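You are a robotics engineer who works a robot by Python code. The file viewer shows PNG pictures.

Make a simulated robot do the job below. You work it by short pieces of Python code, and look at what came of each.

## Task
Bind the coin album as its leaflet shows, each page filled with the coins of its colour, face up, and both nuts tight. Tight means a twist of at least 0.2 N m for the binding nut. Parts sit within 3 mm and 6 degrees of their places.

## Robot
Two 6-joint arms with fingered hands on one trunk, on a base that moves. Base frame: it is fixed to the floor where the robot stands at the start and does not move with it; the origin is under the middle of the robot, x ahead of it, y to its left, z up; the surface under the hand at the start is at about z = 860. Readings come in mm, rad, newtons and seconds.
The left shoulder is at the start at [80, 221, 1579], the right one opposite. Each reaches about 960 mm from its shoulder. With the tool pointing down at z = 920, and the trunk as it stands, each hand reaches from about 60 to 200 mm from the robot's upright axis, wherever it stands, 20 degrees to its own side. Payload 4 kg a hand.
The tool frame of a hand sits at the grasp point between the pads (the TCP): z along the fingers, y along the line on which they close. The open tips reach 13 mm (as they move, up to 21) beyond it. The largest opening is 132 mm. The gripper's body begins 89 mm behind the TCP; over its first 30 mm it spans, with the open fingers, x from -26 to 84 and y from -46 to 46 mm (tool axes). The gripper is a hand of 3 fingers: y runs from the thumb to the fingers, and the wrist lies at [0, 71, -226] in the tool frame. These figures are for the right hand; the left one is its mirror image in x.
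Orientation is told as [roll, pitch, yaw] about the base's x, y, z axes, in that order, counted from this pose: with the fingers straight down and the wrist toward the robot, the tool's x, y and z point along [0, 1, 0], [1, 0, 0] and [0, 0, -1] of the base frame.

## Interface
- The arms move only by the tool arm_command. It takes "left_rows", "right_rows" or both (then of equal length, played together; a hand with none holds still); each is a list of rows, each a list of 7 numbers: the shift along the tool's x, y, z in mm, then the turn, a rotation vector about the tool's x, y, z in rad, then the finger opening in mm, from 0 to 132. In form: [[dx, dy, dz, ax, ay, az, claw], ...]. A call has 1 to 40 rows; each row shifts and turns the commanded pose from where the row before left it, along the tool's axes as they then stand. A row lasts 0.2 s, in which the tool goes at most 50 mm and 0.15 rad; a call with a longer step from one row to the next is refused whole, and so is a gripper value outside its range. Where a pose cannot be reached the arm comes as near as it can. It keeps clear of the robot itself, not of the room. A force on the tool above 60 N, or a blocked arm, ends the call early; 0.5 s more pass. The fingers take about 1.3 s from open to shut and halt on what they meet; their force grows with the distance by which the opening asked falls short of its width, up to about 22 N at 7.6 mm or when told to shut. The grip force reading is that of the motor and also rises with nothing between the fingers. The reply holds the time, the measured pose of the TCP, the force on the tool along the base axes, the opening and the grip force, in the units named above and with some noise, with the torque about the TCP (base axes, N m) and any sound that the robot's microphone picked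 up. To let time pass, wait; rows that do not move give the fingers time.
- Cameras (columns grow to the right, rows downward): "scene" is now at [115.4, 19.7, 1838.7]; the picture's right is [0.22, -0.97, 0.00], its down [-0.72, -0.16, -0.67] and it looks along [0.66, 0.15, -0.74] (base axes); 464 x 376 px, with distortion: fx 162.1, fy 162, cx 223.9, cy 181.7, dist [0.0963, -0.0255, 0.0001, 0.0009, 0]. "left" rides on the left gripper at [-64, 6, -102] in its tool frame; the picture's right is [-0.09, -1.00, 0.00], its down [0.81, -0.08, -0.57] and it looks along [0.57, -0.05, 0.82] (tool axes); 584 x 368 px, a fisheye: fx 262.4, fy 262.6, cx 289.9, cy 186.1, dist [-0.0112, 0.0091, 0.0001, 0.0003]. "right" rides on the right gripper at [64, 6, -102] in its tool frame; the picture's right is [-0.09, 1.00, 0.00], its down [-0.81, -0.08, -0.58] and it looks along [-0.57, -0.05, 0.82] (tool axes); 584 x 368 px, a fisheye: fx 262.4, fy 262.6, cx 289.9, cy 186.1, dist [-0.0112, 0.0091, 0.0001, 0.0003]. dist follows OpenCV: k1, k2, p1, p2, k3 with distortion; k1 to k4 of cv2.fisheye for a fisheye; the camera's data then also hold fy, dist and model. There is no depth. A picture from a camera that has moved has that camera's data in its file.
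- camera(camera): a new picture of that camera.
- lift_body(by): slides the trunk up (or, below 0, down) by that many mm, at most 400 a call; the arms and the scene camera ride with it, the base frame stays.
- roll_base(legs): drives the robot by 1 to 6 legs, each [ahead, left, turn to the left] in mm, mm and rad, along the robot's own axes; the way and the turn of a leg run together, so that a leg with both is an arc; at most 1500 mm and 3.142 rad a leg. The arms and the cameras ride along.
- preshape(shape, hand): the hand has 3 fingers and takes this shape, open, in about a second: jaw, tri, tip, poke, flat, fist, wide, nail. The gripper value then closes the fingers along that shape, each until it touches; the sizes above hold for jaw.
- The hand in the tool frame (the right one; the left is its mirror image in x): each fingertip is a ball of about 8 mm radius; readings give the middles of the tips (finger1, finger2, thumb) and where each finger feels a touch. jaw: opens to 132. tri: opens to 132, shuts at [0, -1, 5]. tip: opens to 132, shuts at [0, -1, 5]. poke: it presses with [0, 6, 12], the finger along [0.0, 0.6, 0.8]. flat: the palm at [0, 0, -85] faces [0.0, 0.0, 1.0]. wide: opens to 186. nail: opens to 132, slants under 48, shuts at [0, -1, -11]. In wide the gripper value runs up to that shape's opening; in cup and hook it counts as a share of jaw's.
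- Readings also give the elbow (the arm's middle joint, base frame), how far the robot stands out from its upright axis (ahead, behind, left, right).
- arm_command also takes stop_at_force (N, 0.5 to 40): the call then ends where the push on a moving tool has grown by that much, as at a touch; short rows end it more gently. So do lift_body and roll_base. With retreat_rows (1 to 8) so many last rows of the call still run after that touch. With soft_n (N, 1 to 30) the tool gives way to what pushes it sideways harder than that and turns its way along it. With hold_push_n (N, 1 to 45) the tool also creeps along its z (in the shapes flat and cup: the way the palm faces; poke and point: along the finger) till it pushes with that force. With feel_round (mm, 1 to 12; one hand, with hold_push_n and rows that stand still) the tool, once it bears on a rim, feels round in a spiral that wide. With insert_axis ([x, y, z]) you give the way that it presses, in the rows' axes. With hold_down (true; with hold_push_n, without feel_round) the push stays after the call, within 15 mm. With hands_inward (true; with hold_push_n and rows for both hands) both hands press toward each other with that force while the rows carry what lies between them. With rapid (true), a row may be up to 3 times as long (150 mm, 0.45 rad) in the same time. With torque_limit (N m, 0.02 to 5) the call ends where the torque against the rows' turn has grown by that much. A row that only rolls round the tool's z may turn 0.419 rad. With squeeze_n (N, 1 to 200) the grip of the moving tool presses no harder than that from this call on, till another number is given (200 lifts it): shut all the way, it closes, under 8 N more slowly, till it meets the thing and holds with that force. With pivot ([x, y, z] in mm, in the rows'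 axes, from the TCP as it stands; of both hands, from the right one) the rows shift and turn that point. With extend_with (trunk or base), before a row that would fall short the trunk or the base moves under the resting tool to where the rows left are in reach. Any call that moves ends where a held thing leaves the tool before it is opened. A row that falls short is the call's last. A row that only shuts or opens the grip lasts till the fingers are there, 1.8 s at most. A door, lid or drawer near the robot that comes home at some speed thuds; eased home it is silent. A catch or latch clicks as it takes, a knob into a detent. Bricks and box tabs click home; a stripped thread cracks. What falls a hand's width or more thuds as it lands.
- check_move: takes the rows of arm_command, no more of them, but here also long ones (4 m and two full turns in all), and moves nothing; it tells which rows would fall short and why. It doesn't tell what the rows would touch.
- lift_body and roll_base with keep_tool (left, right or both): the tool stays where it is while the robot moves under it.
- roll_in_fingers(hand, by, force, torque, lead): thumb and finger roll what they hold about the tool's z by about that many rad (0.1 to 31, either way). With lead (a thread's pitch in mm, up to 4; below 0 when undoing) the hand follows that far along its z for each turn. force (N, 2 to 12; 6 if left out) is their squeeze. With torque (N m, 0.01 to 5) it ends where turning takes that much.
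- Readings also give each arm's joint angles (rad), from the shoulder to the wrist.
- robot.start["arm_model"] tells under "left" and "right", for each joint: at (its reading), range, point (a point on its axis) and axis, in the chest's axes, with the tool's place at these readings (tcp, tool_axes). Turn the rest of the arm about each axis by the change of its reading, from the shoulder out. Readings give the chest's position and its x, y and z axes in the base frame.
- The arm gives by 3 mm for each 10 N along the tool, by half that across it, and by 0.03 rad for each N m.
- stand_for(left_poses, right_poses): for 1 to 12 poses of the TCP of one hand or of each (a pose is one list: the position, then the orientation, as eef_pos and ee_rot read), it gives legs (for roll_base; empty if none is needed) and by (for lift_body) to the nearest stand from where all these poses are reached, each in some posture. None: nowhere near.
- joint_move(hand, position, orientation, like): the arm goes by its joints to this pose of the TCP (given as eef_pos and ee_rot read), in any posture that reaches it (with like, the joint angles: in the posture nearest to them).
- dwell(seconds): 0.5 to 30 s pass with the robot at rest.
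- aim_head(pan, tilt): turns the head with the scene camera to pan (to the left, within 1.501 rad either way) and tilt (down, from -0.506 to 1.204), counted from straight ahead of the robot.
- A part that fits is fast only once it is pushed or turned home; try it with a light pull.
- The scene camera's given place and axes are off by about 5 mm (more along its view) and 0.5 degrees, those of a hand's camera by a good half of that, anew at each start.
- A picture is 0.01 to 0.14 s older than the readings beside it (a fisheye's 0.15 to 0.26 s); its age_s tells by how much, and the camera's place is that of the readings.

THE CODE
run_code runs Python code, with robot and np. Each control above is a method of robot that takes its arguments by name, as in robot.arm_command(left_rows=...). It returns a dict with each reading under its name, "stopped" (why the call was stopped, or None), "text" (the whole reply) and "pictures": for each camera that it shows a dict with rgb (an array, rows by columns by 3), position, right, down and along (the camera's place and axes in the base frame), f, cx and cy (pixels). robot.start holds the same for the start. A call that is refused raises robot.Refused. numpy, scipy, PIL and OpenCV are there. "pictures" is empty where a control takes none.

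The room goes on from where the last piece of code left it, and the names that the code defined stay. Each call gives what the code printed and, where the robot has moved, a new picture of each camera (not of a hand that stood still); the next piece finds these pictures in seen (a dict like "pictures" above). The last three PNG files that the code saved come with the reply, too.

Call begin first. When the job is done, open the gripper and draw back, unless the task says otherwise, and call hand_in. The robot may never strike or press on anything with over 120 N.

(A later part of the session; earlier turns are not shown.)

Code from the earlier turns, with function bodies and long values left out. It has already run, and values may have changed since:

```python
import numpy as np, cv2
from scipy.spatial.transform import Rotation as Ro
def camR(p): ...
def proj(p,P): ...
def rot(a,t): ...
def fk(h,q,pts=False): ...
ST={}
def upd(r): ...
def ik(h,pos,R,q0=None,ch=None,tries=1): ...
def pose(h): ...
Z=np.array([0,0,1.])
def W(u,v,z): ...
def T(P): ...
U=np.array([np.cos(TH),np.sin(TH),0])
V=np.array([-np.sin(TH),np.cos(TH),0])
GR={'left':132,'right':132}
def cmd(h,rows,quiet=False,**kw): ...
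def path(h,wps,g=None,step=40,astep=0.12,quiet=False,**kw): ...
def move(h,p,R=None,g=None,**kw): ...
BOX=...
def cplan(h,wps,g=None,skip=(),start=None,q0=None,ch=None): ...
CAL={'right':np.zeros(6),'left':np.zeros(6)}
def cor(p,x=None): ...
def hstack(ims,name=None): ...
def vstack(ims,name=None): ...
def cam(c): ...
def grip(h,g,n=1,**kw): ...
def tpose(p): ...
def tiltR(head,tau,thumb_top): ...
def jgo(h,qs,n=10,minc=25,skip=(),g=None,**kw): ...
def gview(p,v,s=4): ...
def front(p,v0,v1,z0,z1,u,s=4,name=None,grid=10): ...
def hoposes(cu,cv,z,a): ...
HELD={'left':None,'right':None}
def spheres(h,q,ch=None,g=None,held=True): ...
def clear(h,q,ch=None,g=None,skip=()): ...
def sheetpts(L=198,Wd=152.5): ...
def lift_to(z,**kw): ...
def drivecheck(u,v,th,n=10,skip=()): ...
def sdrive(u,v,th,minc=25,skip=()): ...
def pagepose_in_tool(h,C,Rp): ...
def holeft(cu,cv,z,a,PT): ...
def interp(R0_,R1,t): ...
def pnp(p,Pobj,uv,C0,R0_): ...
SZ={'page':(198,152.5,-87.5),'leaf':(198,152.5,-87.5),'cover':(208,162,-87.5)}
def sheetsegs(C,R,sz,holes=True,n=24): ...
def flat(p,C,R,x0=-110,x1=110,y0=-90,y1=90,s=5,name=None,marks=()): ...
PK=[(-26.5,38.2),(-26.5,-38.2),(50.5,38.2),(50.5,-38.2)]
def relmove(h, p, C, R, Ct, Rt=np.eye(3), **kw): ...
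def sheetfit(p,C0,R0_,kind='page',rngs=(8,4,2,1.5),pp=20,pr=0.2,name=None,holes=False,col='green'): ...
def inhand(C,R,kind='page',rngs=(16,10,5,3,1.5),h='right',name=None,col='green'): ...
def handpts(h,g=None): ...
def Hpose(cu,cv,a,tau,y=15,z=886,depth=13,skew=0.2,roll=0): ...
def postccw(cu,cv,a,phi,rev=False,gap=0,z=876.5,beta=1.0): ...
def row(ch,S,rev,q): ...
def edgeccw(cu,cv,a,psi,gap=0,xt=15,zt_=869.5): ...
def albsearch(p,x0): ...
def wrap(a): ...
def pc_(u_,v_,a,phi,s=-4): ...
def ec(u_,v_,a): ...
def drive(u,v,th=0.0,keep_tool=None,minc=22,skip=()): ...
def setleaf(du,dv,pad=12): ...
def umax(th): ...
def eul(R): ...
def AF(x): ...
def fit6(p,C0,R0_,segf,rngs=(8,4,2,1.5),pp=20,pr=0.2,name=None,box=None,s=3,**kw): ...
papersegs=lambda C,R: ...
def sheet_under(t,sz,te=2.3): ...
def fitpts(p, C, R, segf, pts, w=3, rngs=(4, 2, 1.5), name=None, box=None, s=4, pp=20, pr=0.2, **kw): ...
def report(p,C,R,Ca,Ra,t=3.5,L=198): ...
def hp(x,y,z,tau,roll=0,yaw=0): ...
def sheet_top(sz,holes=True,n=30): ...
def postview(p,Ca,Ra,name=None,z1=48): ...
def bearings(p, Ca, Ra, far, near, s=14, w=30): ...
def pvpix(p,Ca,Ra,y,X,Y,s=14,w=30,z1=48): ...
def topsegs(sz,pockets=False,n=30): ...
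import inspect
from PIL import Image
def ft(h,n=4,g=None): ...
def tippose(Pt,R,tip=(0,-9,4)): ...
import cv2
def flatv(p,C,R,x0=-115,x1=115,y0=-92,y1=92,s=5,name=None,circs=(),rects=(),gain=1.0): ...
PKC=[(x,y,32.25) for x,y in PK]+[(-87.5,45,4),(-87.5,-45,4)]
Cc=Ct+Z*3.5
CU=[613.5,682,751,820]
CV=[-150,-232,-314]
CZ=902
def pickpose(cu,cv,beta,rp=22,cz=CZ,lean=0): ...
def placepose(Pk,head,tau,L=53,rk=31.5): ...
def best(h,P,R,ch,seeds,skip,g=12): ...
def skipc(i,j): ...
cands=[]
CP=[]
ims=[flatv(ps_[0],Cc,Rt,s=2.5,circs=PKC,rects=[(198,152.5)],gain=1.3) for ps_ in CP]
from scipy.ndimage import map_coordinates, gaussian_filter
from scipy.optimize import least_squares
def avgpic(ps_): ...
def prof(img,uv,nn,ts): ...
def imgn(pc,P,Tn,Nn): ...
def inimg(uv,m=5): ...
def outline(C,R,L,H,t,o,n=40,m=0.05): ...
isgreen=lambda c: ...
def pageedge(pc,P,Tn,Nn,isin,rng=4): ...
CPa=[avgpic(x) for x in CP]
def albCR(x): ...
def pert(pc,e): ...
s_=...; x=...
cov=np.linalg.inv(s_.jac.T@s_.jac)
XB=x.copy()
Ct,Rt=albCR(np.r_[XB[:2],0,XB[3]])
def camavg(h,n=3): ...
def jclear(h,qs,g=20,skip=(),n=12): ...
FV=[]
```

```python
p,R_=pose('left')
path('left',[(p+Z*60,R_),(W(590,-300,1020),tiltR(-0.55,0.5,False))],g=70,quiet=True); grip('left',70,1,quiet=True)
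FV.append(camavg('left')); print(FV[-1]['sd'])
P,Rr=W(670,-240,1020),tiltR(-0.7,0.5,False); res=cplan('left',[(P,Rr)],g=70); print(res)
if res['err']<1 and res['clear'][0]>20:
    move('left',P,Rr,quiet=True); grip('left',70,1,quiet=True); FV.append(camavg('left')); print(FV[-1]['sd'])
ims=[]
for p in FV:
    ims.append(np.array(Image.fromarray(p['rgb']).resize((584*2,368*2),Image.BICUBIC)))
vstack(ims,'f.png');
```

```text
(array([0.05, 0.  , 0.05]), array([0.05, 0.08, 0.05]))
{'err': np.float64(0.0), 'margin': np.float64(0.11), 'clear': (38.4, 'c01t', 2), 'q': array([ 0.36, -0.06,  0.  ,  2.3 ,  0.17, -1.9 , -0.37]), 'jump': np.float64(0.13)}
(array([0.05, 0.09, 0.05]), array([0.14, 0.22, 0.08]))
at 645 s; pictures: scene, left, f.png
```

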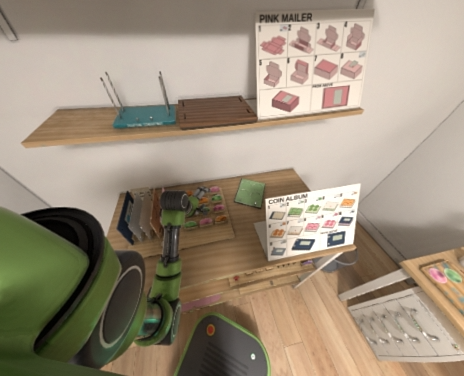

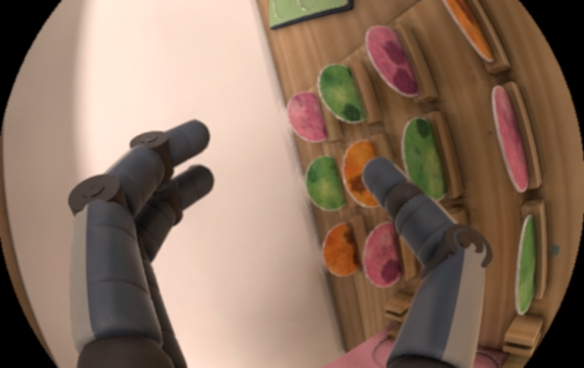

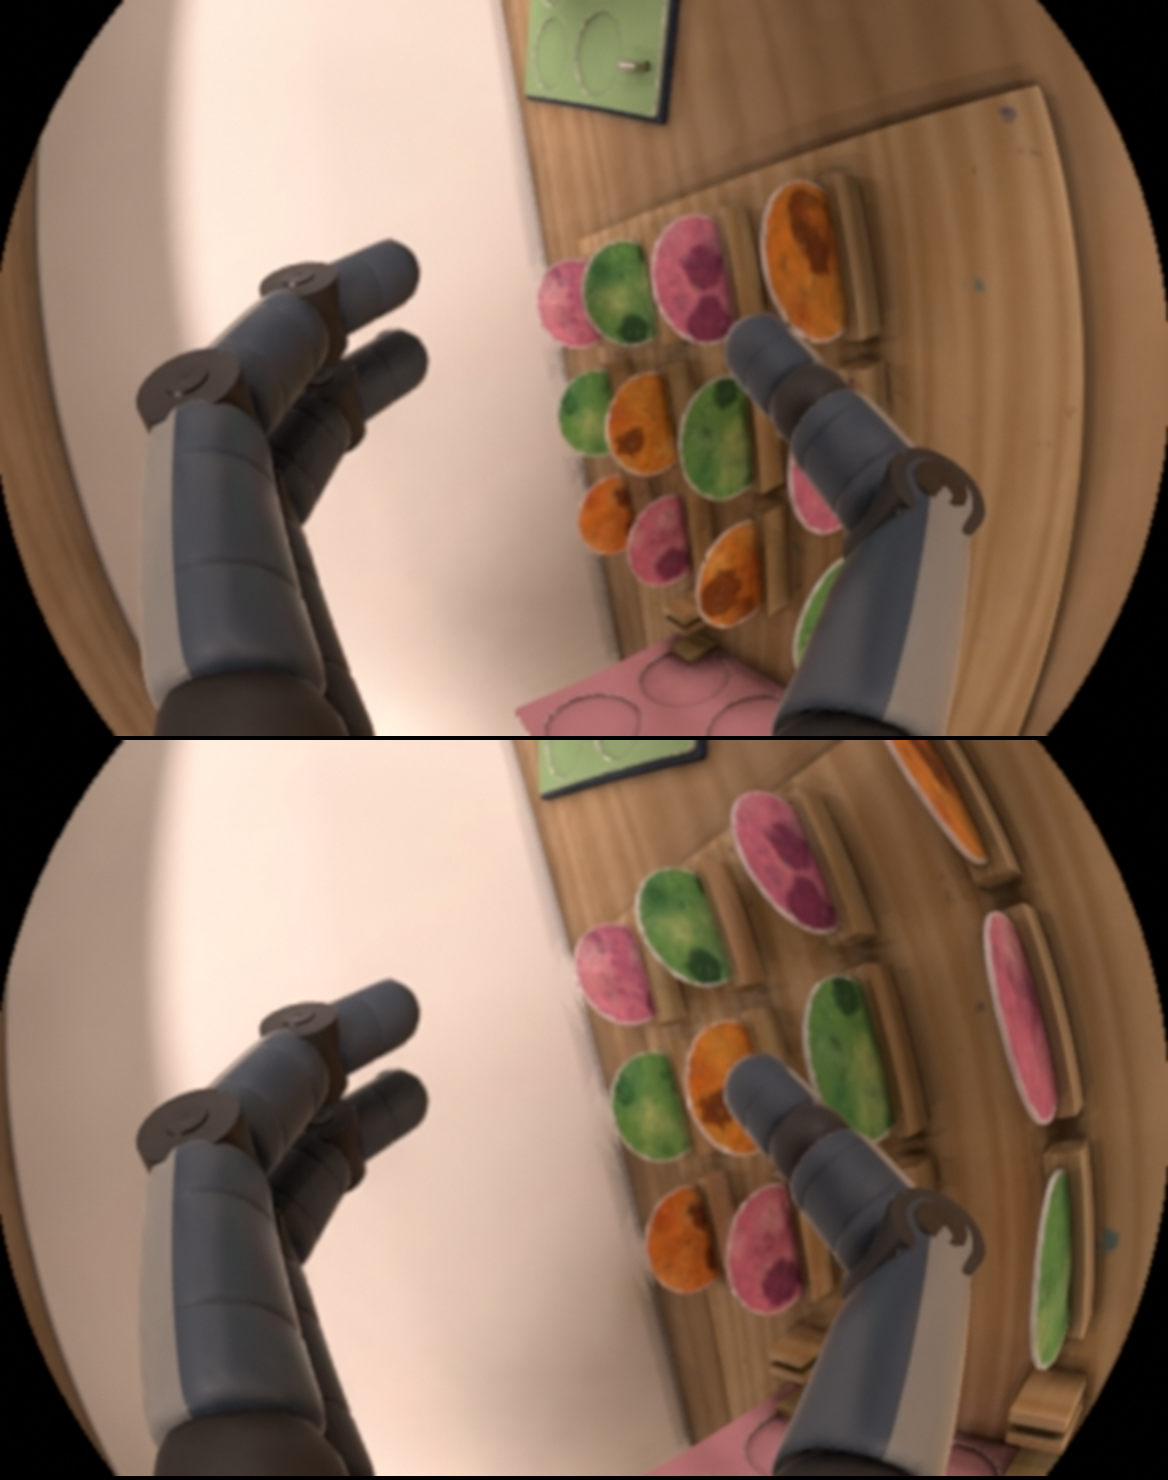

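```python
RC=np.c_[-V,Z,-U]
def coinsheet(p,name=None,CC=None):
    rows=[]
    for i in range(3,-1,-1):
        rows.append(hstack([flatv(p,W(CU[i],CV[j],CZ) if CC is None else CC[i][j],RC,-40,40,-25,40,s=3.3,circs=[(0,0,31),(0,0,1)],gain=1.3) for j in range(3)]))
    return vstack(rows,name)
hstack([coinsheet(p) for p in FV],'f.png');
```

```text
at 645 s; pictures: f.png
```

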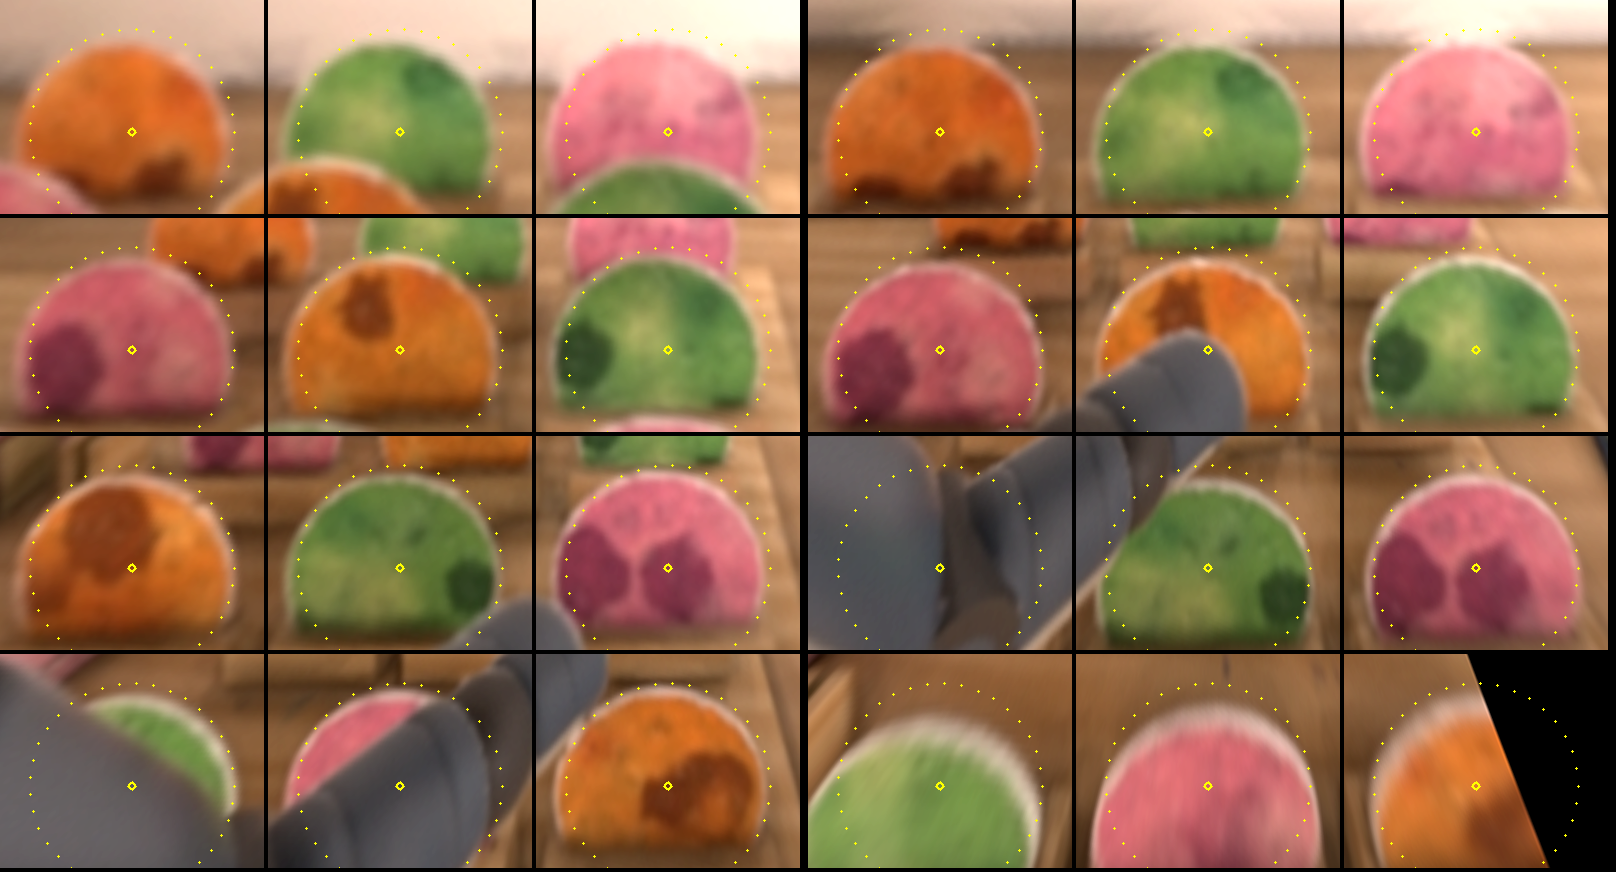

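```python
CCOL=[['g','p','o'],['o','g','p'],['p','o','g'],['o','g','p']]
def colok(c,k):
    r,g,b=c[...,0],c[...,1],c[...,2]
    if k=='g': return (g>r+5)&(g>b+20)
    if k=='p': return (r>g*1.4)&(b>g*0.95)&(r>90)
    if k=='o': return (r>g*1.5)&(b<g*0.5)&(r>110)
def coinedge(pc,P,Tn,Nn,k,rng=3):
    uv,n=imgn(pc,P,Tn,Nn); ts=np.arange(-rng-3,rng+2.01,0.25); pr=prof(pc['rgb'],uv,n,ts)
    a=pr[:,:4].mean(1); ok=inimg(uv,8)&colok(a,k); off=np.zeros(len(P))
    f=pr[...,2]/(pr[...,1]+1) if k=='g' else (pr[...,2]/(pr[...,0]+1) if k=='o' else pr[...,1]/(pr[...,0]+1))
    d=np.gradient(gaussian_filter(f,(0,2)),axis=1); j=d[:,8:-4].argmax(1)+8
    ok&=(j>8)&(j<len(ts)-5)&(d[np.arange(len(j)),j]>0.008)
    return uv+n*ts[j][:,None],n,ok
def gridC(x,i,j):
    a,b=(i-1.5)*x[3],-(j-1)*x[4]; c,s=np.cos(x[6]),np.sin(x[6])
    return W(x[0]+a*c-b*s,x[1]+a*s+b*c,x[2])
th_=np.linspace(-0.15,np.pi+0.15,30)
def ring(C,R,r,th=th_):
    Nn=np.cos(th)[:,None]*R[:,0]+np.sin(th)[:,None]*R[:,1]; Tn=-np.sin(th)[:,None]*R[:,0]+np.cos(th)[:,None]*R[:,1]
    return C+r*Nn,Tn,Nn
x=np.r_[714.5,-229.5,899.5,68.9,82,30,0,np.zeros(12)]
for it in range(3):
    obs={}
    for k,p in enumerate(FV):
        pc=pert(cor(p),x[7+6*k:13+6*k])
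        for i in range(4):
            for j in range(3):
                obs[k,i,j]=coinedge(pc,*ring(gridC(x,i,j),rot(Z,x[6])@RC,x[5]),CCOL[i][j],rng=4 if it==0 else 2)
    def res(x):
        out=[]; pcs=[pert(cor(p),x[7+6*k:13+6*k]) for k,p in enumerate(FV)]
        for (k,i,j),(uv,n,ok) in obs.items():
            out.append(((proj(pcs[k],ring(gridC(x,i,j),rot(Z,x[6])@RC,x[5])[0])-uv)*n).sum(1)[ok]/0.8)
        out.append(x[7:]/np.tile([.6,.6,.6,2.5,2.5,2.5],2)); return np.concatenate(out)
    s_=least_squares(res,x,loss='soft_l1'); x=s_.x; print(x[:7],x[6],sum(o[2].sum() for o in obs.values()),np.sqrt(np.mean(s_.fun**2)))
print(np.sqrt(np.diag(np.linalg.inv(s_.jac.T@s_.jac)))[:7])
XG=x[:7].copy(); CC=[[gridC(XG,i,j) for j in range(3)] for i in range(4)]
hstack([coinsheet(p,CC=CC) for p in FV],'f.png');
```

```text
[ 710.17 -231.    903.31   67.09   78.91   29.24    0.01] 0.011082245104308589 573 0.5448273252502959
[ 710.27 -231.12  903.04   67.1    78.93   29.36    0.01] 0.011384450654734554 610 0.4453876848582619
[ 710.21 -231.14  903.11   67.08   78.92   29.34    0.01] 0.011283286232600104 609 0.4433282029822992
[1.56 0.57 1.44 0.56 0.65 0.25 0.  ]
at 645 s; pictures: f.png
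```

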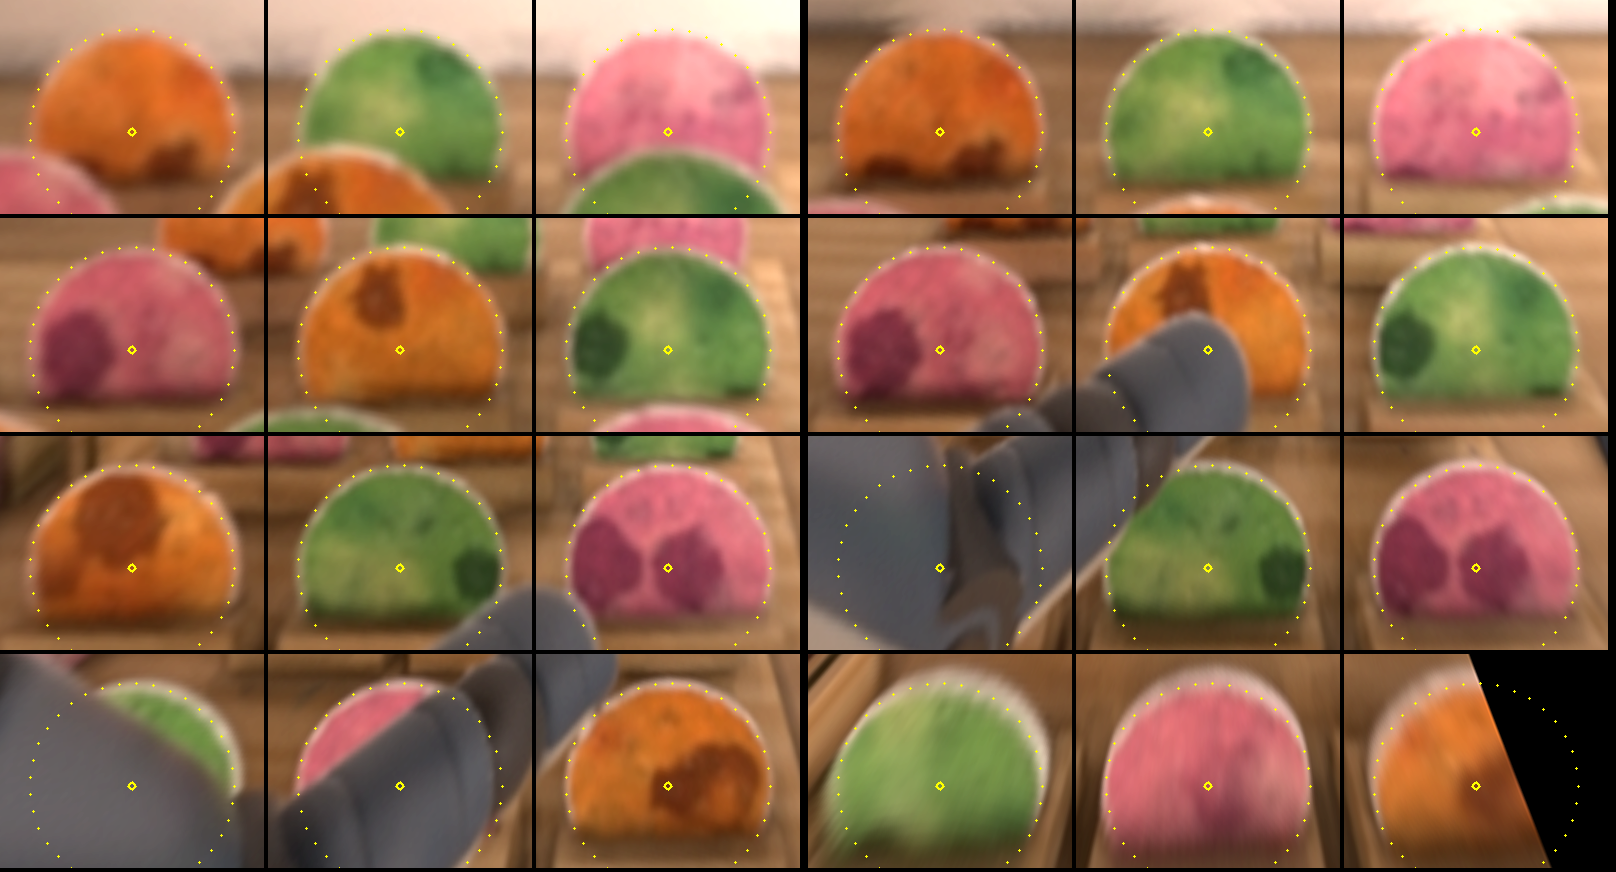

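```python
CRAD=30.6
for i in range(4):
    for j in range(3):
        c=T(CC[i][j])+[1,0,0]
        BOX[f'c{i}{j}']=([c[0]-3,c[1]-32,860],[c[0]+3,c[1]+32,920]); BOX[f'c{i}{j}t']=([c[0]-3,c[1]-24,860],[c[0]+3,c[1]+24,934]); BOX[f'hold{i}{j}']=([c[0]-8,c[1]-37,860],[c[0]+8,c[1]+37,892])
GN=rot(Z,XG[6])
def pickp(i,j,beta=0,rp=21.5,yaw=0):
    z=GN@W(0,-np.sin(beta),-np.cos(beta)); y=-GN@U
    R=rot(Z,yaw)@np.c_[np.cross(y,z),y,z]
    return CC[i][j]+GN@U*1.0-z*rp-R@[0,0,4.5],R
def curq(h): return np.array(ST[h+'_joint angles'])
P,Rk=pickp(1,1,0.1)
e,qh,m=ik('left',P+Z*60,Rk,np.array([0,0.3,0,2,0,-1.6,-2.7])); print(e,qh,m)
e,qp,m=ik('left',P,Rk,qh); print(e,qp,m,clear('left',qp,None,16,skipc(1,1)))
print(jclear('left',[qh],g=16))
```

```text
7.770079314117906e-13 [ 0.22  0.18  0.    2.09 -0.18 -1.59 -2.77] 0.22834534422903685
3.6857639929953455e-13 [ 0.22  0.1   0.    2.   -0.18 -1.41 -2.74] 0.26001513124780296 (24.6, 'c21t', 5)
(39.4, 'c11t', 2)
at 645 s; pictures: none, as the robot has not moved
```

```python
jgo('left',[qh],g=18)
move('left',P+Z*35,Rk,g=18); grip('left',18,1,quiet=True)
pl=cam('left')
def coinover(p,C,R,r=30.6,name='f.png',s=4,box=None,extra=()):
    pc=cor(p); th=np.linspace(0,2*np.pi,40,endpoint=False)
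    pts=[proj(pc,ring(C,R,r,th)[0])]+[proj(pc,np.array(e)) for e in extra]
    if box is None:
        c=pts[0].mean(0); box=(int(c[0]-90),int(c[1]-100),int(c[0]+90),int(c[1]+100))
    im=np.array(Image.fromarray(p['rgb']).crop(box).resize(((box[2]-box[0])*s,(box[3]-box[1])*s),Image.BICUBIC))
    for k,pp in enumerate(pts):
        for u_,v_ in pp: cv2.circle(im,(int(round((u_+.5-box[0])*s-.5)),int(round((v_+.5-box[1])*s-.5))),1,[(255,255,0),(255,0,0),(0,255,255)][k%3],-1)
    if name: Image.fromarray(im).save(name)
    return im
coinover(pl,CC[1][1]+U,GN@RC); print(ST['left_fingertips'])
```

```text
t=651.4 left T=[ 678.1 -230.9  988.8] rpy=[0.101, 0.003, -3.127] F=[-0.8 -0.6  0.3] w=17.6 gf=0.2 
t=652.2 left T=[ 676.8 -227.2  964.5] rpy=[0.099, 0.0, -3.136] F=[ 0.1  0.3 -0.6] w=17.6 gf=0.1 
[[-11.3, 16.4, 4.3], [11.7, 14.5, 5.2], [-0.4, -17.8, 4.0]]
at 653 s; pictures: scene, left, f.png
```

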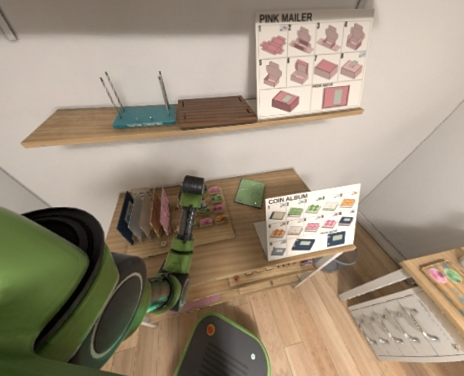

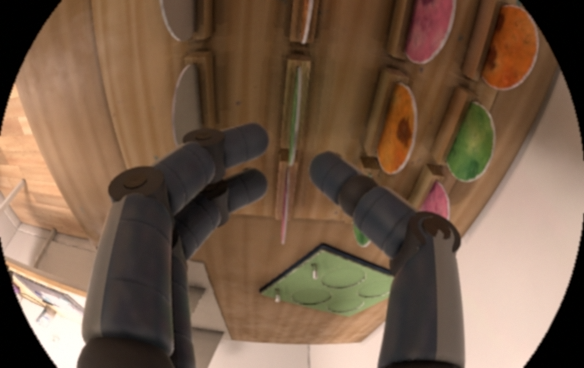

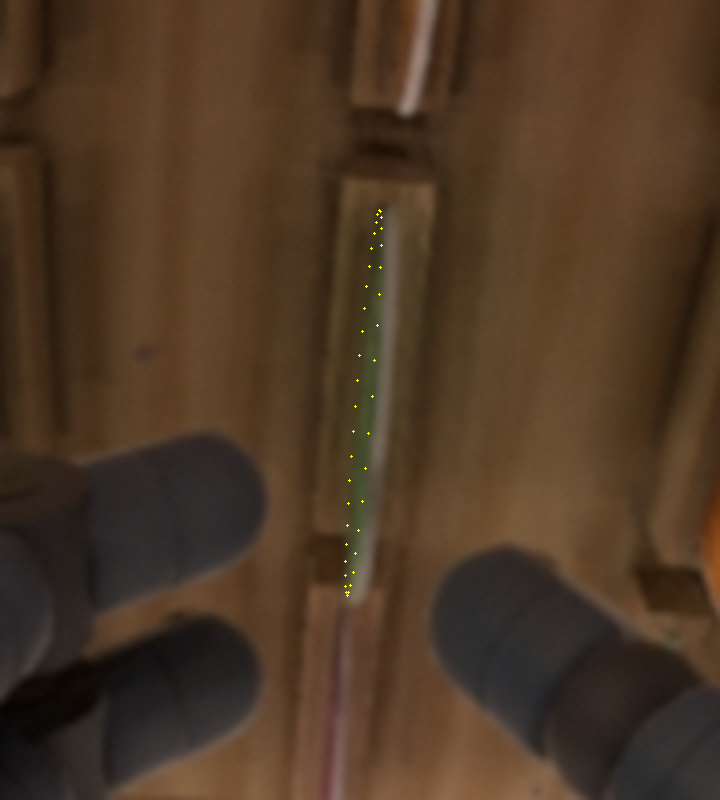

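```python
CC=[[gridC(XG,i,j)+U*1.1 for j in range(3)] for i in range(4)]
P,Rk=pickp(1,1,0.1,rp=22)
move('left',P+Z*20,Rk,quiet=True)
r=move('left',P,Rk,step=5,stop_at_force=3)
print(T(P),r['stopped'])
p0=cam('left')
grip('left',0,1,squeeze_n=15); grip('left',0,1)
print(ST['left_fingertips'])
p1=cam('left')
hstack([coinover(p,CC[1][1]+U*1.7,GN@RC,31.2,None,3) for p in (p0,p1)],'f.png');
```

```text
t=654.9 left T=[ 680.5 -230.5  926.6] rpy=[0.098, -0.001, -3.127] F=[ 0.3 -0.1 -0.7] w=17.6 gf=0.1 
[ 678.74 -228.86  929.48] None
t=656.3 left T=[ 680.3 -230.6  926.4] rpy=[0.098, -0.001, -3.127] F=[-0.1 -0.1 -0. ] w=0.8 gf=14.7  left_touch=[[-12.2, 1.5, 3.8], [12.0, 1.6, 3.4], [0.2, -1.2, 2.3]]
t=656.6 left T=[ 680.4 -230.5  926.4] rpy=[0.098, -0.001, -3.127] F=[-0.4  0.5 -0.1] w=0.8 gf=14.7  left_touch=[[-12.0, 0.7, 3.6], [11.5, 1.2, 3.9], [-0.8, -0.6, 2.2]]
[[-12.3, 5.4, 4.6], [12.0, 5.6, 4.5], [1.0, -7.3, 3.2]]
at 657 s; pictures: scene, left, f.png
```

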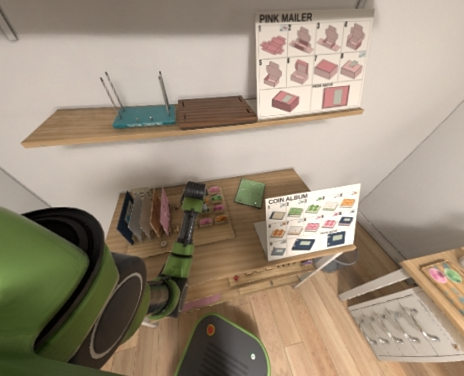

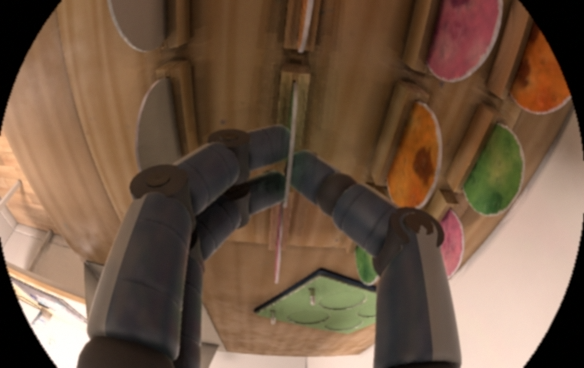

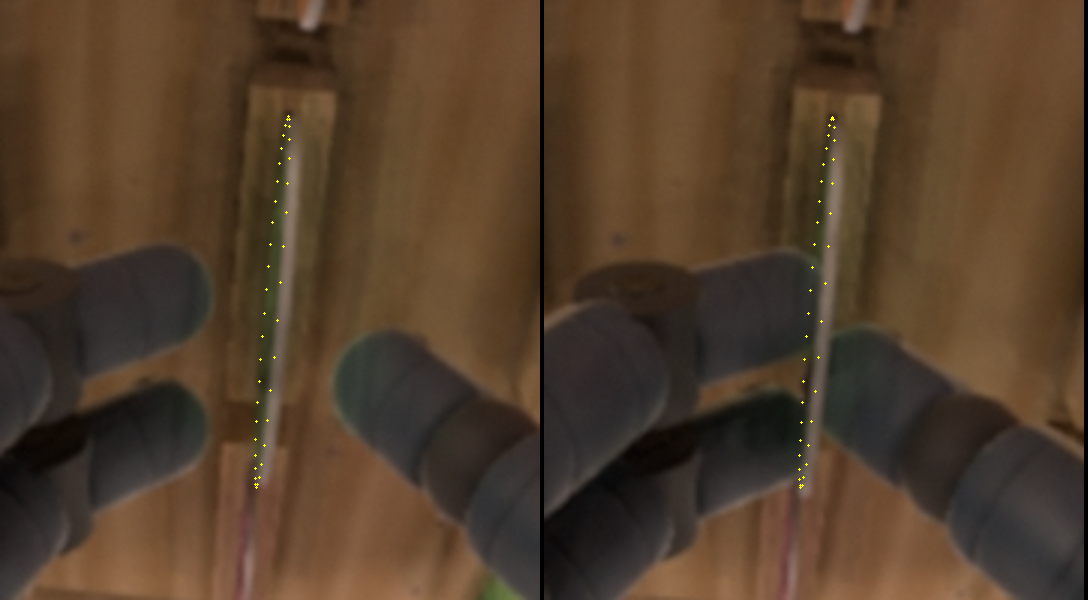

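```python
def vmove(h,d,n,g=None,**kw):
    R_=pose(h)[1]; g=GR[h] if g is None else g
    return cmd(h,[list(R_.T@(np.array(d,float)/n))+[0,0,0,g]]*n,**kw)
print(GR)
r=vmove('left',Z*30,6,g=0,stop_at_force=6)
r=vmove('left',Z*50,3,g=0)
for k in ('c11','c11t'): BOX.pop(k,None)
pl=cam('left'); tp,tR=tpose(pl)
Cn=tp+tR@[0,-0.5,23.5]; Rn=tR@np.c_[[1,0,0],[0,0,-1],[0,1,0]]
coinover(pl,Cn,Rn,31.2);
```

```text
{'left': 0, 'right': 30.0}
t=658.4 left T=[ 678.7 -229.8  958. ] rpy=[0.098, 0.0, -3.127] F=[ 0.2 -0.8 -1.5] w=0.8 gf=15.2  left_touch=[[-12.4, 1.4, 3.6], [12.0, -0.1, 4.2], [0.0, -1.3, 2.8]]
t=659.6 left T=[ 680.8 -229.3 1006.2] rpy=[0.1, 0.0, -3.126] F=[ 0.3 -0.6  0.3] w=0.8 gf=15.3  left_touch=[[-12.1, 1.1, 3.2], [11.5, 1.5, 3.4], [-0.4, -1.3, 2.9]]
at 660 s; pictures: scene, left, f.png
```

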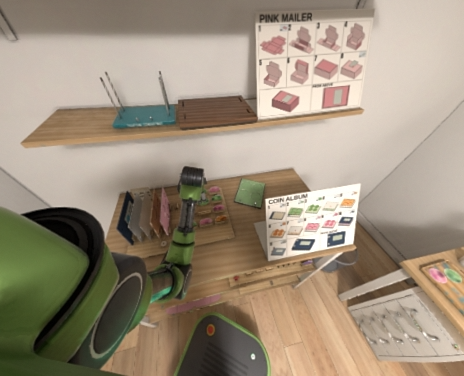

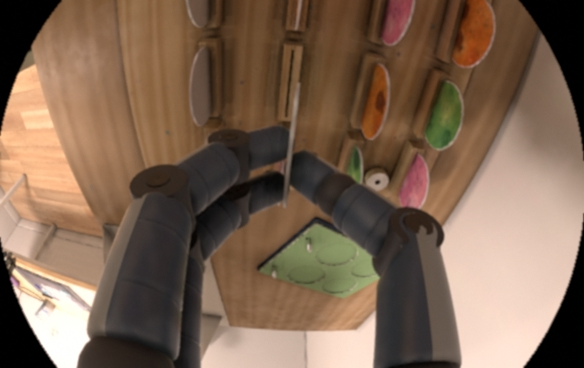

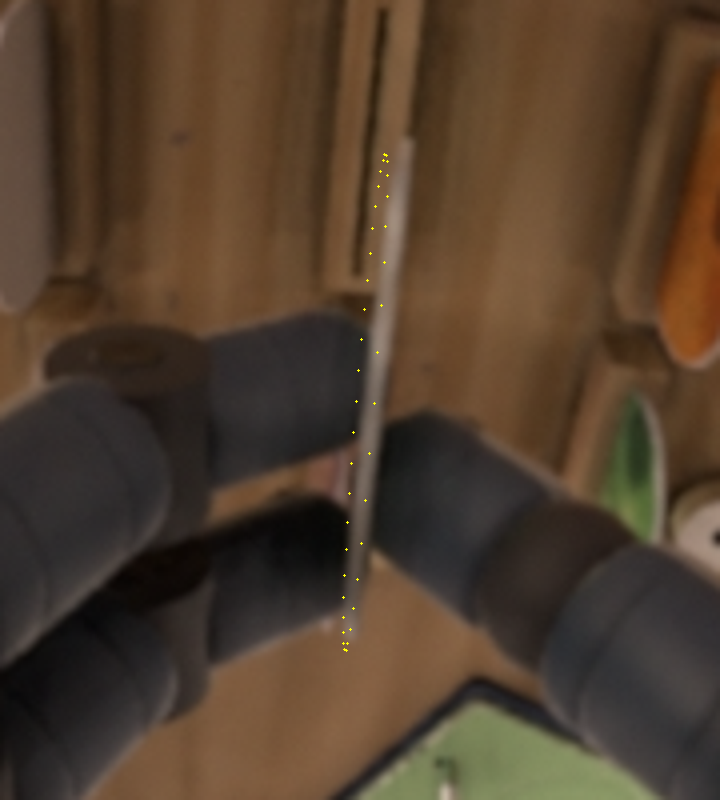

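```python
def coinheld(cx=-1.9,cz=23.5,phi=0.06):
    R=rot([1,0,0],phi); th=np.linspace(0,2*np.pi,12,endpoint=False)
    return np.array([0,-.5,4])+(np.c_[cx+31*np.cos(th),0*th,cz-4+31*np.sin(th)])@R.T
HELD['left']=coinheld()
ZP=869.0   # top of the page
def pocket(k): return Ct+Rt@[PK[k][0],PK[k][1],0]+Z*(ZP-2-864.8)
def placep(k,head,tau,cin,gap=1.5,h=0):
    # cin=(cx,cz,phi): coin in the tool; lowest point of the coin goes 'gap' short of the far wall, h above the floor
    cx,cz,phi=cin; R=tiltR(head,tau-phi,False); d=W(np.cos(head),np.sin(head),0)
    low=np.array([0,-.5,4])+rot([1,0,0],phi)@[cx,-1,cz-4+30.8]
    return pocket(k)+d*(31.8-gap-1.2)+Z*h-R@low,R
cin=(-1.9,23.5,0.06)
P,Rr=placep(2,-0.9,0.7,cin,h=45)
e,qh,m=ik('left',P,Rr,np.array([0,0.7,0,0.9,0,-1.4,-0.3])); print(e,qh,m,T(P))
qm=(curq('left')+qh)/2
print(jclear('left',[qh],g=2))
print(curq('left'))
```

```text
2.2002218342144077e-13 [ 0.01  0.7   0.    1.03  0.07 -1.51 -0.3 ] 0.5000416687603113 [ 840.63 -512.63  947.96]
(13.3, 'c12t', 46)
[ 0.22  0.2   0.    2.12 -0.18 -1.64 -2.78]
at 660 s; pictures: none, as the robot has not moved
```

```python
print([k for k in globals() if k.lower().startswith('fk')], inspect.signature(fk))
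def transit(h,qg,g,minc=28,n=10):
    q0=curq(h); best_=None
    for d in (0,0.08,0.16,0.25):
        qs=[qg] if d==0 else [q0+(qg-q0)*s+np.array([0,d,0,0,0,0,0]) for s in (0.3,0.7)]+[qg]
        c=jclear(h,qs,g=max(g,2))
        if best_ is None or c[0]>best_[0][0]+1: best_=(c,qs)
        if c[0]>=minc: break
    print('transit',best_[0],len(best_[1]))
    assert best_[0][0]>=18,'no clear path'
    return jgo(h,best_[1],n=n if len(best_[1])==1 else 5,minc=15,g=g)
def fine(h,P,R,g=None,tol=0.6,n=2,**kw):
    for i in range(n):
        p,R_=pose(h)
        if np.linalg.norm(P-p)<tol and np.linalg.norm(Ro.from_matrix(R@R_.T).as_rotvec())<0.006: break
        move(h,P,R,g=g,quiet=True,**kw)
    return P-pose(h)[0]
transit('left',qh,0)
P,Rr=placep(2,-0.9,0.7,cin,h=15)
move('left',P,Rr,g=0,step=15); print(fine('left',P,Rr,0))
pl=cam('left'); tp,tR=tpose(pl)
def coinpose(p,cin):
    tp,tR=tpose(p); cx,cz,phi=cin; M=rot([1,0,0],phi)
    return tp+tR@(np.array([0,-.5,4])+M@[cx,0,cz-4]), tR@M@np.c_[[1,0,0],[0,0,-1],[0,1,0]]
def pkring(k,dz=2,r=32.25): return ring(pocket(k)+Z*dz,Rt,r,np.linspace(0,2*np.pi,48,endpoint=False))[0]
coinover(pl,*coinpose(pl,cin),30.8,extra=[pkring(2)]);
```

```text
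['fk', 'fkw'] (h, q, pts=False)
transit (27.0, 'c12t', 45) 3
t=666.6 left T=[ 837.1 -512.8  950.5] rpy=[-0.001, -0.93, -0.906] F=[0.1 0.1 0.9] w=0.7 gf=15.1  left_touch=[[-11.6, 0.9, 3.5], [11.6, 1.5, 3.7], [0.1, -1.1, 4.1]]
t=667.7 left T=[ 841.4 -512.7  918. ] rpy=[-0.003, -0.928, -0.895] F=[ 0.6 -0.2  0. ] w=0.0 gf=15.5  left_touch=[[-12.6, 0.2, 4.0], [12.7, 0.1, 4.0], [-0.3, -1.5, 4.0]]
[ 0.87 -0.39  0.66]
at 669 s; pictures: scene, left, f.png
```

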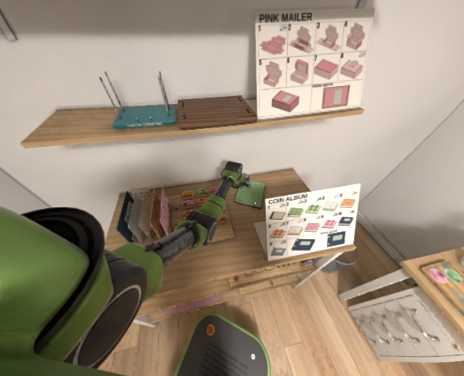

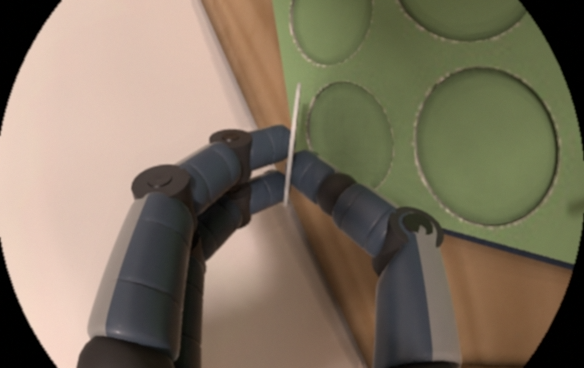

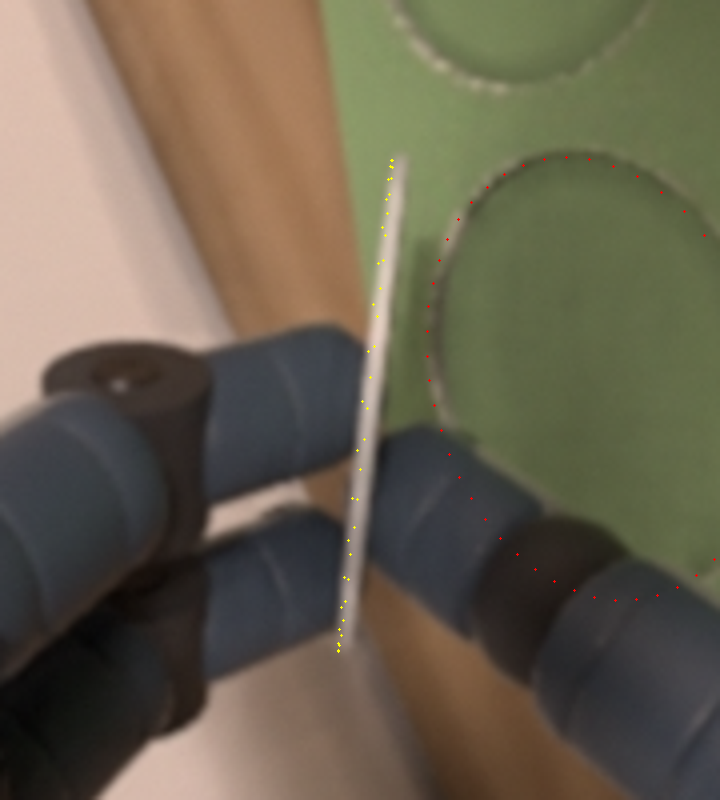

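```python
def white(c): return c.min(-1)/(c.max(-1)+1.)
def rimobs(pc,Cs,R,r,rng=4,n=60,mask=None,thr=0.02):
    th=np.linspace(0,2*np.pi,n,endpoint=False); P=[];Tn=[];Nn=[]
    for c in Cs:
        a,b,d=ring(c,R,r,th); P.append(a);Tn.append(b);Nn.append(d)
    P,Tn,Nn=map(np.vstack,(P,Tn,Nn)); uv,nn=imgn(pc,P,Tn,Nn); ts=np.arange(-rng-3,rng+3.01,0.25)
    tt=np.c_[-nn[:,1],nn[:,0]]
    pr=np.mean([prof(pc['rgb'],uv+tt*o,nn,ts) for o in (-2,-1,0,1,2)],0)
    ref=np.median(pr.reshape(-1,3)[np.repeat(inimg(uv,8),len(ts))],0); ref=ref/ref.sum()
    cn=pr/(pr.sum(-1,keepdims=True)+1); beige=np.array([.39,.335,.275]); dv=beige-ref
    f=gaussian_filter((cn-ref)@dv/(dv@dv)*pr.sum(-1)/(pr[:,-3:].sum(-1).mean(1)[:,None]+1),(0,1.5))
    j=f[:,12:-12].argmax(1)+12; ii=np.arange(len(j)); pk=f[ii,j]-np.maximum(f[ii,j-12],f[ii,j+12])
    endok=(np.abs(cn[:,0]-ref).sum(1)<0.09)&(np.abs(cn[:,-1]-ref).sum(1)<0.09)
    ok=inimg(uv,8)&endok&(pk>0.12)&(j>12)&(j<len(ts)-13)
    return uv+nn*ts[j][:,None],nn,ok
def rimfit(p,x0=None,r=32.7,zp=None,pz=0.7,quiet=False):
    pc=cor(p); zp=ZP if zp is None else zp; x=np.zeros(4) if x0 is None else np.array(x0,float)
    th=np.linspace(0,2*np.pi,60,endpoint=False)
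    def cs(x): R=rot(Z,x[3]*1e-3)@Rt; c=Ct+Rt@[x[0],x[1],0]+Z*(zp-0.3-864.8+x[2]); return [c+R@[a,b,0] for a,b in PK],R
    for rng in (5,3,2):
        uv,nn,ok=rimobs(pc,*cs(x),r,rng)
        def res(x):
            Cs,R=cs(x); P=np.vstack([ring(c,R,r,th)[0] for c in Cs])
            return np.r_[((proj(pc,P)-uv)*nn).sum(1)[ok]/0.7,x/[6,6,pz,15]]
        s=least_squares(res,x,loss='soft_l1'); x=s.x
    if not quiet: print('rims',x,ok.reshape(4,-1).sum(1),round(np.sqrt(np.mean(s.fun**2)),2))
    Cs,R=cs(x); return x,[c+Z*0.3 for c in Cs],R,uv[ok]
def coinfit(p,cin0,quiet=False,r=30.8):
    pc=cor(p); tp,tR=tpose(p); th=np.linspace(0,2*np.pi,240,endpoint=False)
    def pts(x):
        M=rot([1,0,0],x[2]); return proj(pc,tp+(np.array([0,x[3],4])+np.c_[x[0]+r*np.cos(th),0*th,x[1]-4+r*np.sin(th)]@M.T)@tR.T)
    x=np.r_[cin0[:3],-1.5]; uv=pts(x); a=uv[uv[:,1].argmin()]; b=uv[uv[:,1].argmax()]
    img=gaussian_filter(p['rgb'].astype(float),(0.5,0.5,0)); w=img.min(-1)
    ys=np.arange(int(a[1])-16,int(b[1])+17); xs0=np.interp(ys,[a[1]-30,b[1]+30],[a[0]+30*(a[0]-b[0])/(b[1]-a[1]),b[0]-30*(a[0]-b[0])/(b[1]-a[1])])
    ts=np.arange(-10,10.01,0.25); pr=map_coordinates(w,[ys[:,None]+0*ts,xs0[:,None]+ts],order=1)
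    rd=pr[:,14:-14]-0.5*(pr[:,:-28]+pr[:,28:]); j=rd.argmax(1); xs=xs0+ts[j+14]; st=rd.max(1)
    mid=(ys>a[1]+14)&(ys<b[1]-25)&(st>8)
    cf=np.polyfit(ys[mid],xs[mid],1)
    for _ in range(3):
        m2=mid&(np.abs(np.polyval(cf,ys)-xs)<1.2); cf=np.polyfit(ys[m2],xs[m2],1)
    yy=np.arange(ys[0],ys[-1],0.25); xx=np.polyval(cf,yy)
    L=lambda o:map_coordinates(w,[yy,xx+o],order=1); s=L(0)-0.5*(L(-4)+L(4)); ds=np.gradient(gaussian_filter(s,2))
    mt=np.abs(yy-a[1])<12; mb=np.abs(yy-b[1])<12
    yt=yy[mt][ds[mt].argmax()]; yb=yy[mb][ds[mb].argmin()]
    def res(x):
        uv=pts(x); A=uv[uv[:,1].argmin()]; B=uv[uv[:,1].argmax()]; near=np.argsort(np.linalg.norm(np.c_[x[0]+r*np.cos(th),x[1]+r*np.sin(th)]-[-60,-95],axis=1))[:100]
        return np.r_[(A[1]-yt)/.5,(B[1]-yb)/.8,(uv[near,0]-np.polyval(cf,uv[near,1]))/3,(x[0]-cin0[0])/1.5,(x[1]-cin0[1])/1.5]
    s_=least_squares(res,x,diff_step=1e-3,x_scale=[1,1,.01,1]); x=s_.x
    if not quiet: print('coin',x[:2],round(x[2],3),round(x[3],2),'ends',yt,yb,'res',s_.fun[:2])
    M=rot([1,0,0],x[2]); return x,tp+tR@(np.array([0,x[3],4])+M@[x[0],0,x[1]-4]),tR@M@np.c_[[1,0,0],[0,0,-1],[0,1,0]]
def lowpt(Cn,Rn,r=30.8):
    n=Rn[:,2]*np.sign(Rn[2,2]); d=n*[1,1,0]; d/=np.linalg.norm(d); dn=d*n[2]-Z*np.hypot(n[0],n[1])
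    return Cn+dn*r-n*1.0,d,np.arccos(n[2])
def assess(k,cin,p=None,name='f.png'):
    p=cam('left') if p is None else p
    xc,Cn,Rn=coinfit(p,cin); xr,Cs,Rk_,pts=rimfit(p); lo,d,tilt=lowpt(Cn,Rn); l=np.cross(Z,d)
    rel=lo-d*30.8-Cs[k]; print('laid-flat centre vs pocket: fwd %.1f left %.1f, above floor %.1f, tilt %.2f'%(rel@d,rel@l,lo[2]-Cs[k][2]+2,tilt))
    if name:
        q=Rk_.T@rel
        a=coinover(p,Cn,Rn,30.8,None,3,extra=[ring(Cs[k],Rk_,32.7,np.linspace(0,2*np.pi,48,endpoint=False))[0]])
        b=flatv(p,Cs[k],Rk_,-45,45,-45,45,s=600/90,circs=[(0,0,32.7)],gain=1.2)
        hstack([a,b],name)
    return rel@d,rel@l,lo[2]-Cs[k][2]+2,d,l,xc
A_=assess(2,cin,pl)
```

```text
coin [-1.81 26.59] 0.064 -1.19 ends 82.75 201.75 res [-0.62  1.21]
rims [-2.05  0.23  0.14 -4.38] [56  4 38 29] 1.09
laid-flat centre vs pocket: fwd 0.6 left -0.7, above floor 12.1, tilt 0.71
at 669 s; pictures: f.png
```

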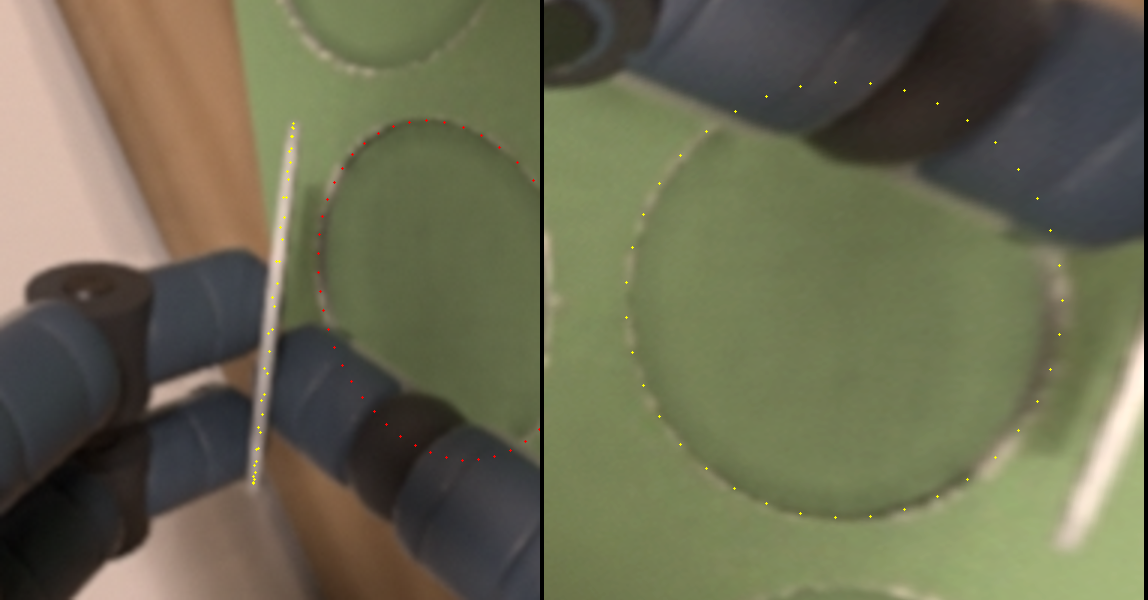

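```python
d=A_[3]
r=vmove('left',-Z*8,2,g=0)
pl=cam('left'); A_=assess(2,cin,pl,name='f0.png')
f0=ft('left',1)
r=vmove('left',-Z*9,9,g=0,stop_at_force=1.5); print(r['stopped'])
f1=ft('left',1); print(f1[0]-f0[0],f1[1]-f0[1])
pl=cam('left'); A_=assess(2,cin,pl)
```

```text
t=669.6 left T=[ 839.9 -512.4  911.1] rpy=[-0.0, -0.928, -0.905] F=[-0.1  0.9  0.1] w=0.0 gf=14.9  left_touch=[[-11.8, 0.0, 3.3], [11.6, 0.2, 3.2], [0.0, -1.4, 4.3]]
coin [-2.26 23.18] 0.067 -1.26 ends 83.0 206.5 res [ 0.12 -0.16]
rims [ 1.08  0.25 -1.83  7.06] [57  5 25 29] 1.05
laid-flat centre vs pocket: fwd -3.3 left -1.9, above floor 8.3, tilt 0.71
t=672.3 left T=[ 840.2 -511.7  901.7] rpy=[0.001, -0.93, -0.906] F=[ 0.7 -0.   1.4] w=0.0 gf=14.5  left_touch=[[-12.3, -0.2, 4.4], [11.6, -0.1, 4.9], [-0.2, -0.3, 3.3]]
None
[-0.73 -0.21  0.6 ] [-0.02  0.01  0.02]
coin [ 1.26 28.5 ] 0.012 -1.94 ends 88.0 203.25 res [-1.5   2.29]
rims [ 1.5   0.81 -1.17  8.48] [55  4 21 27] 1.03
laid-flat centre vs pocket: fwd 2.0 left 1.7, above floor -3.2, tilt 0.66
at 673 s; pictures: scene, left, f0.png, f.png
```

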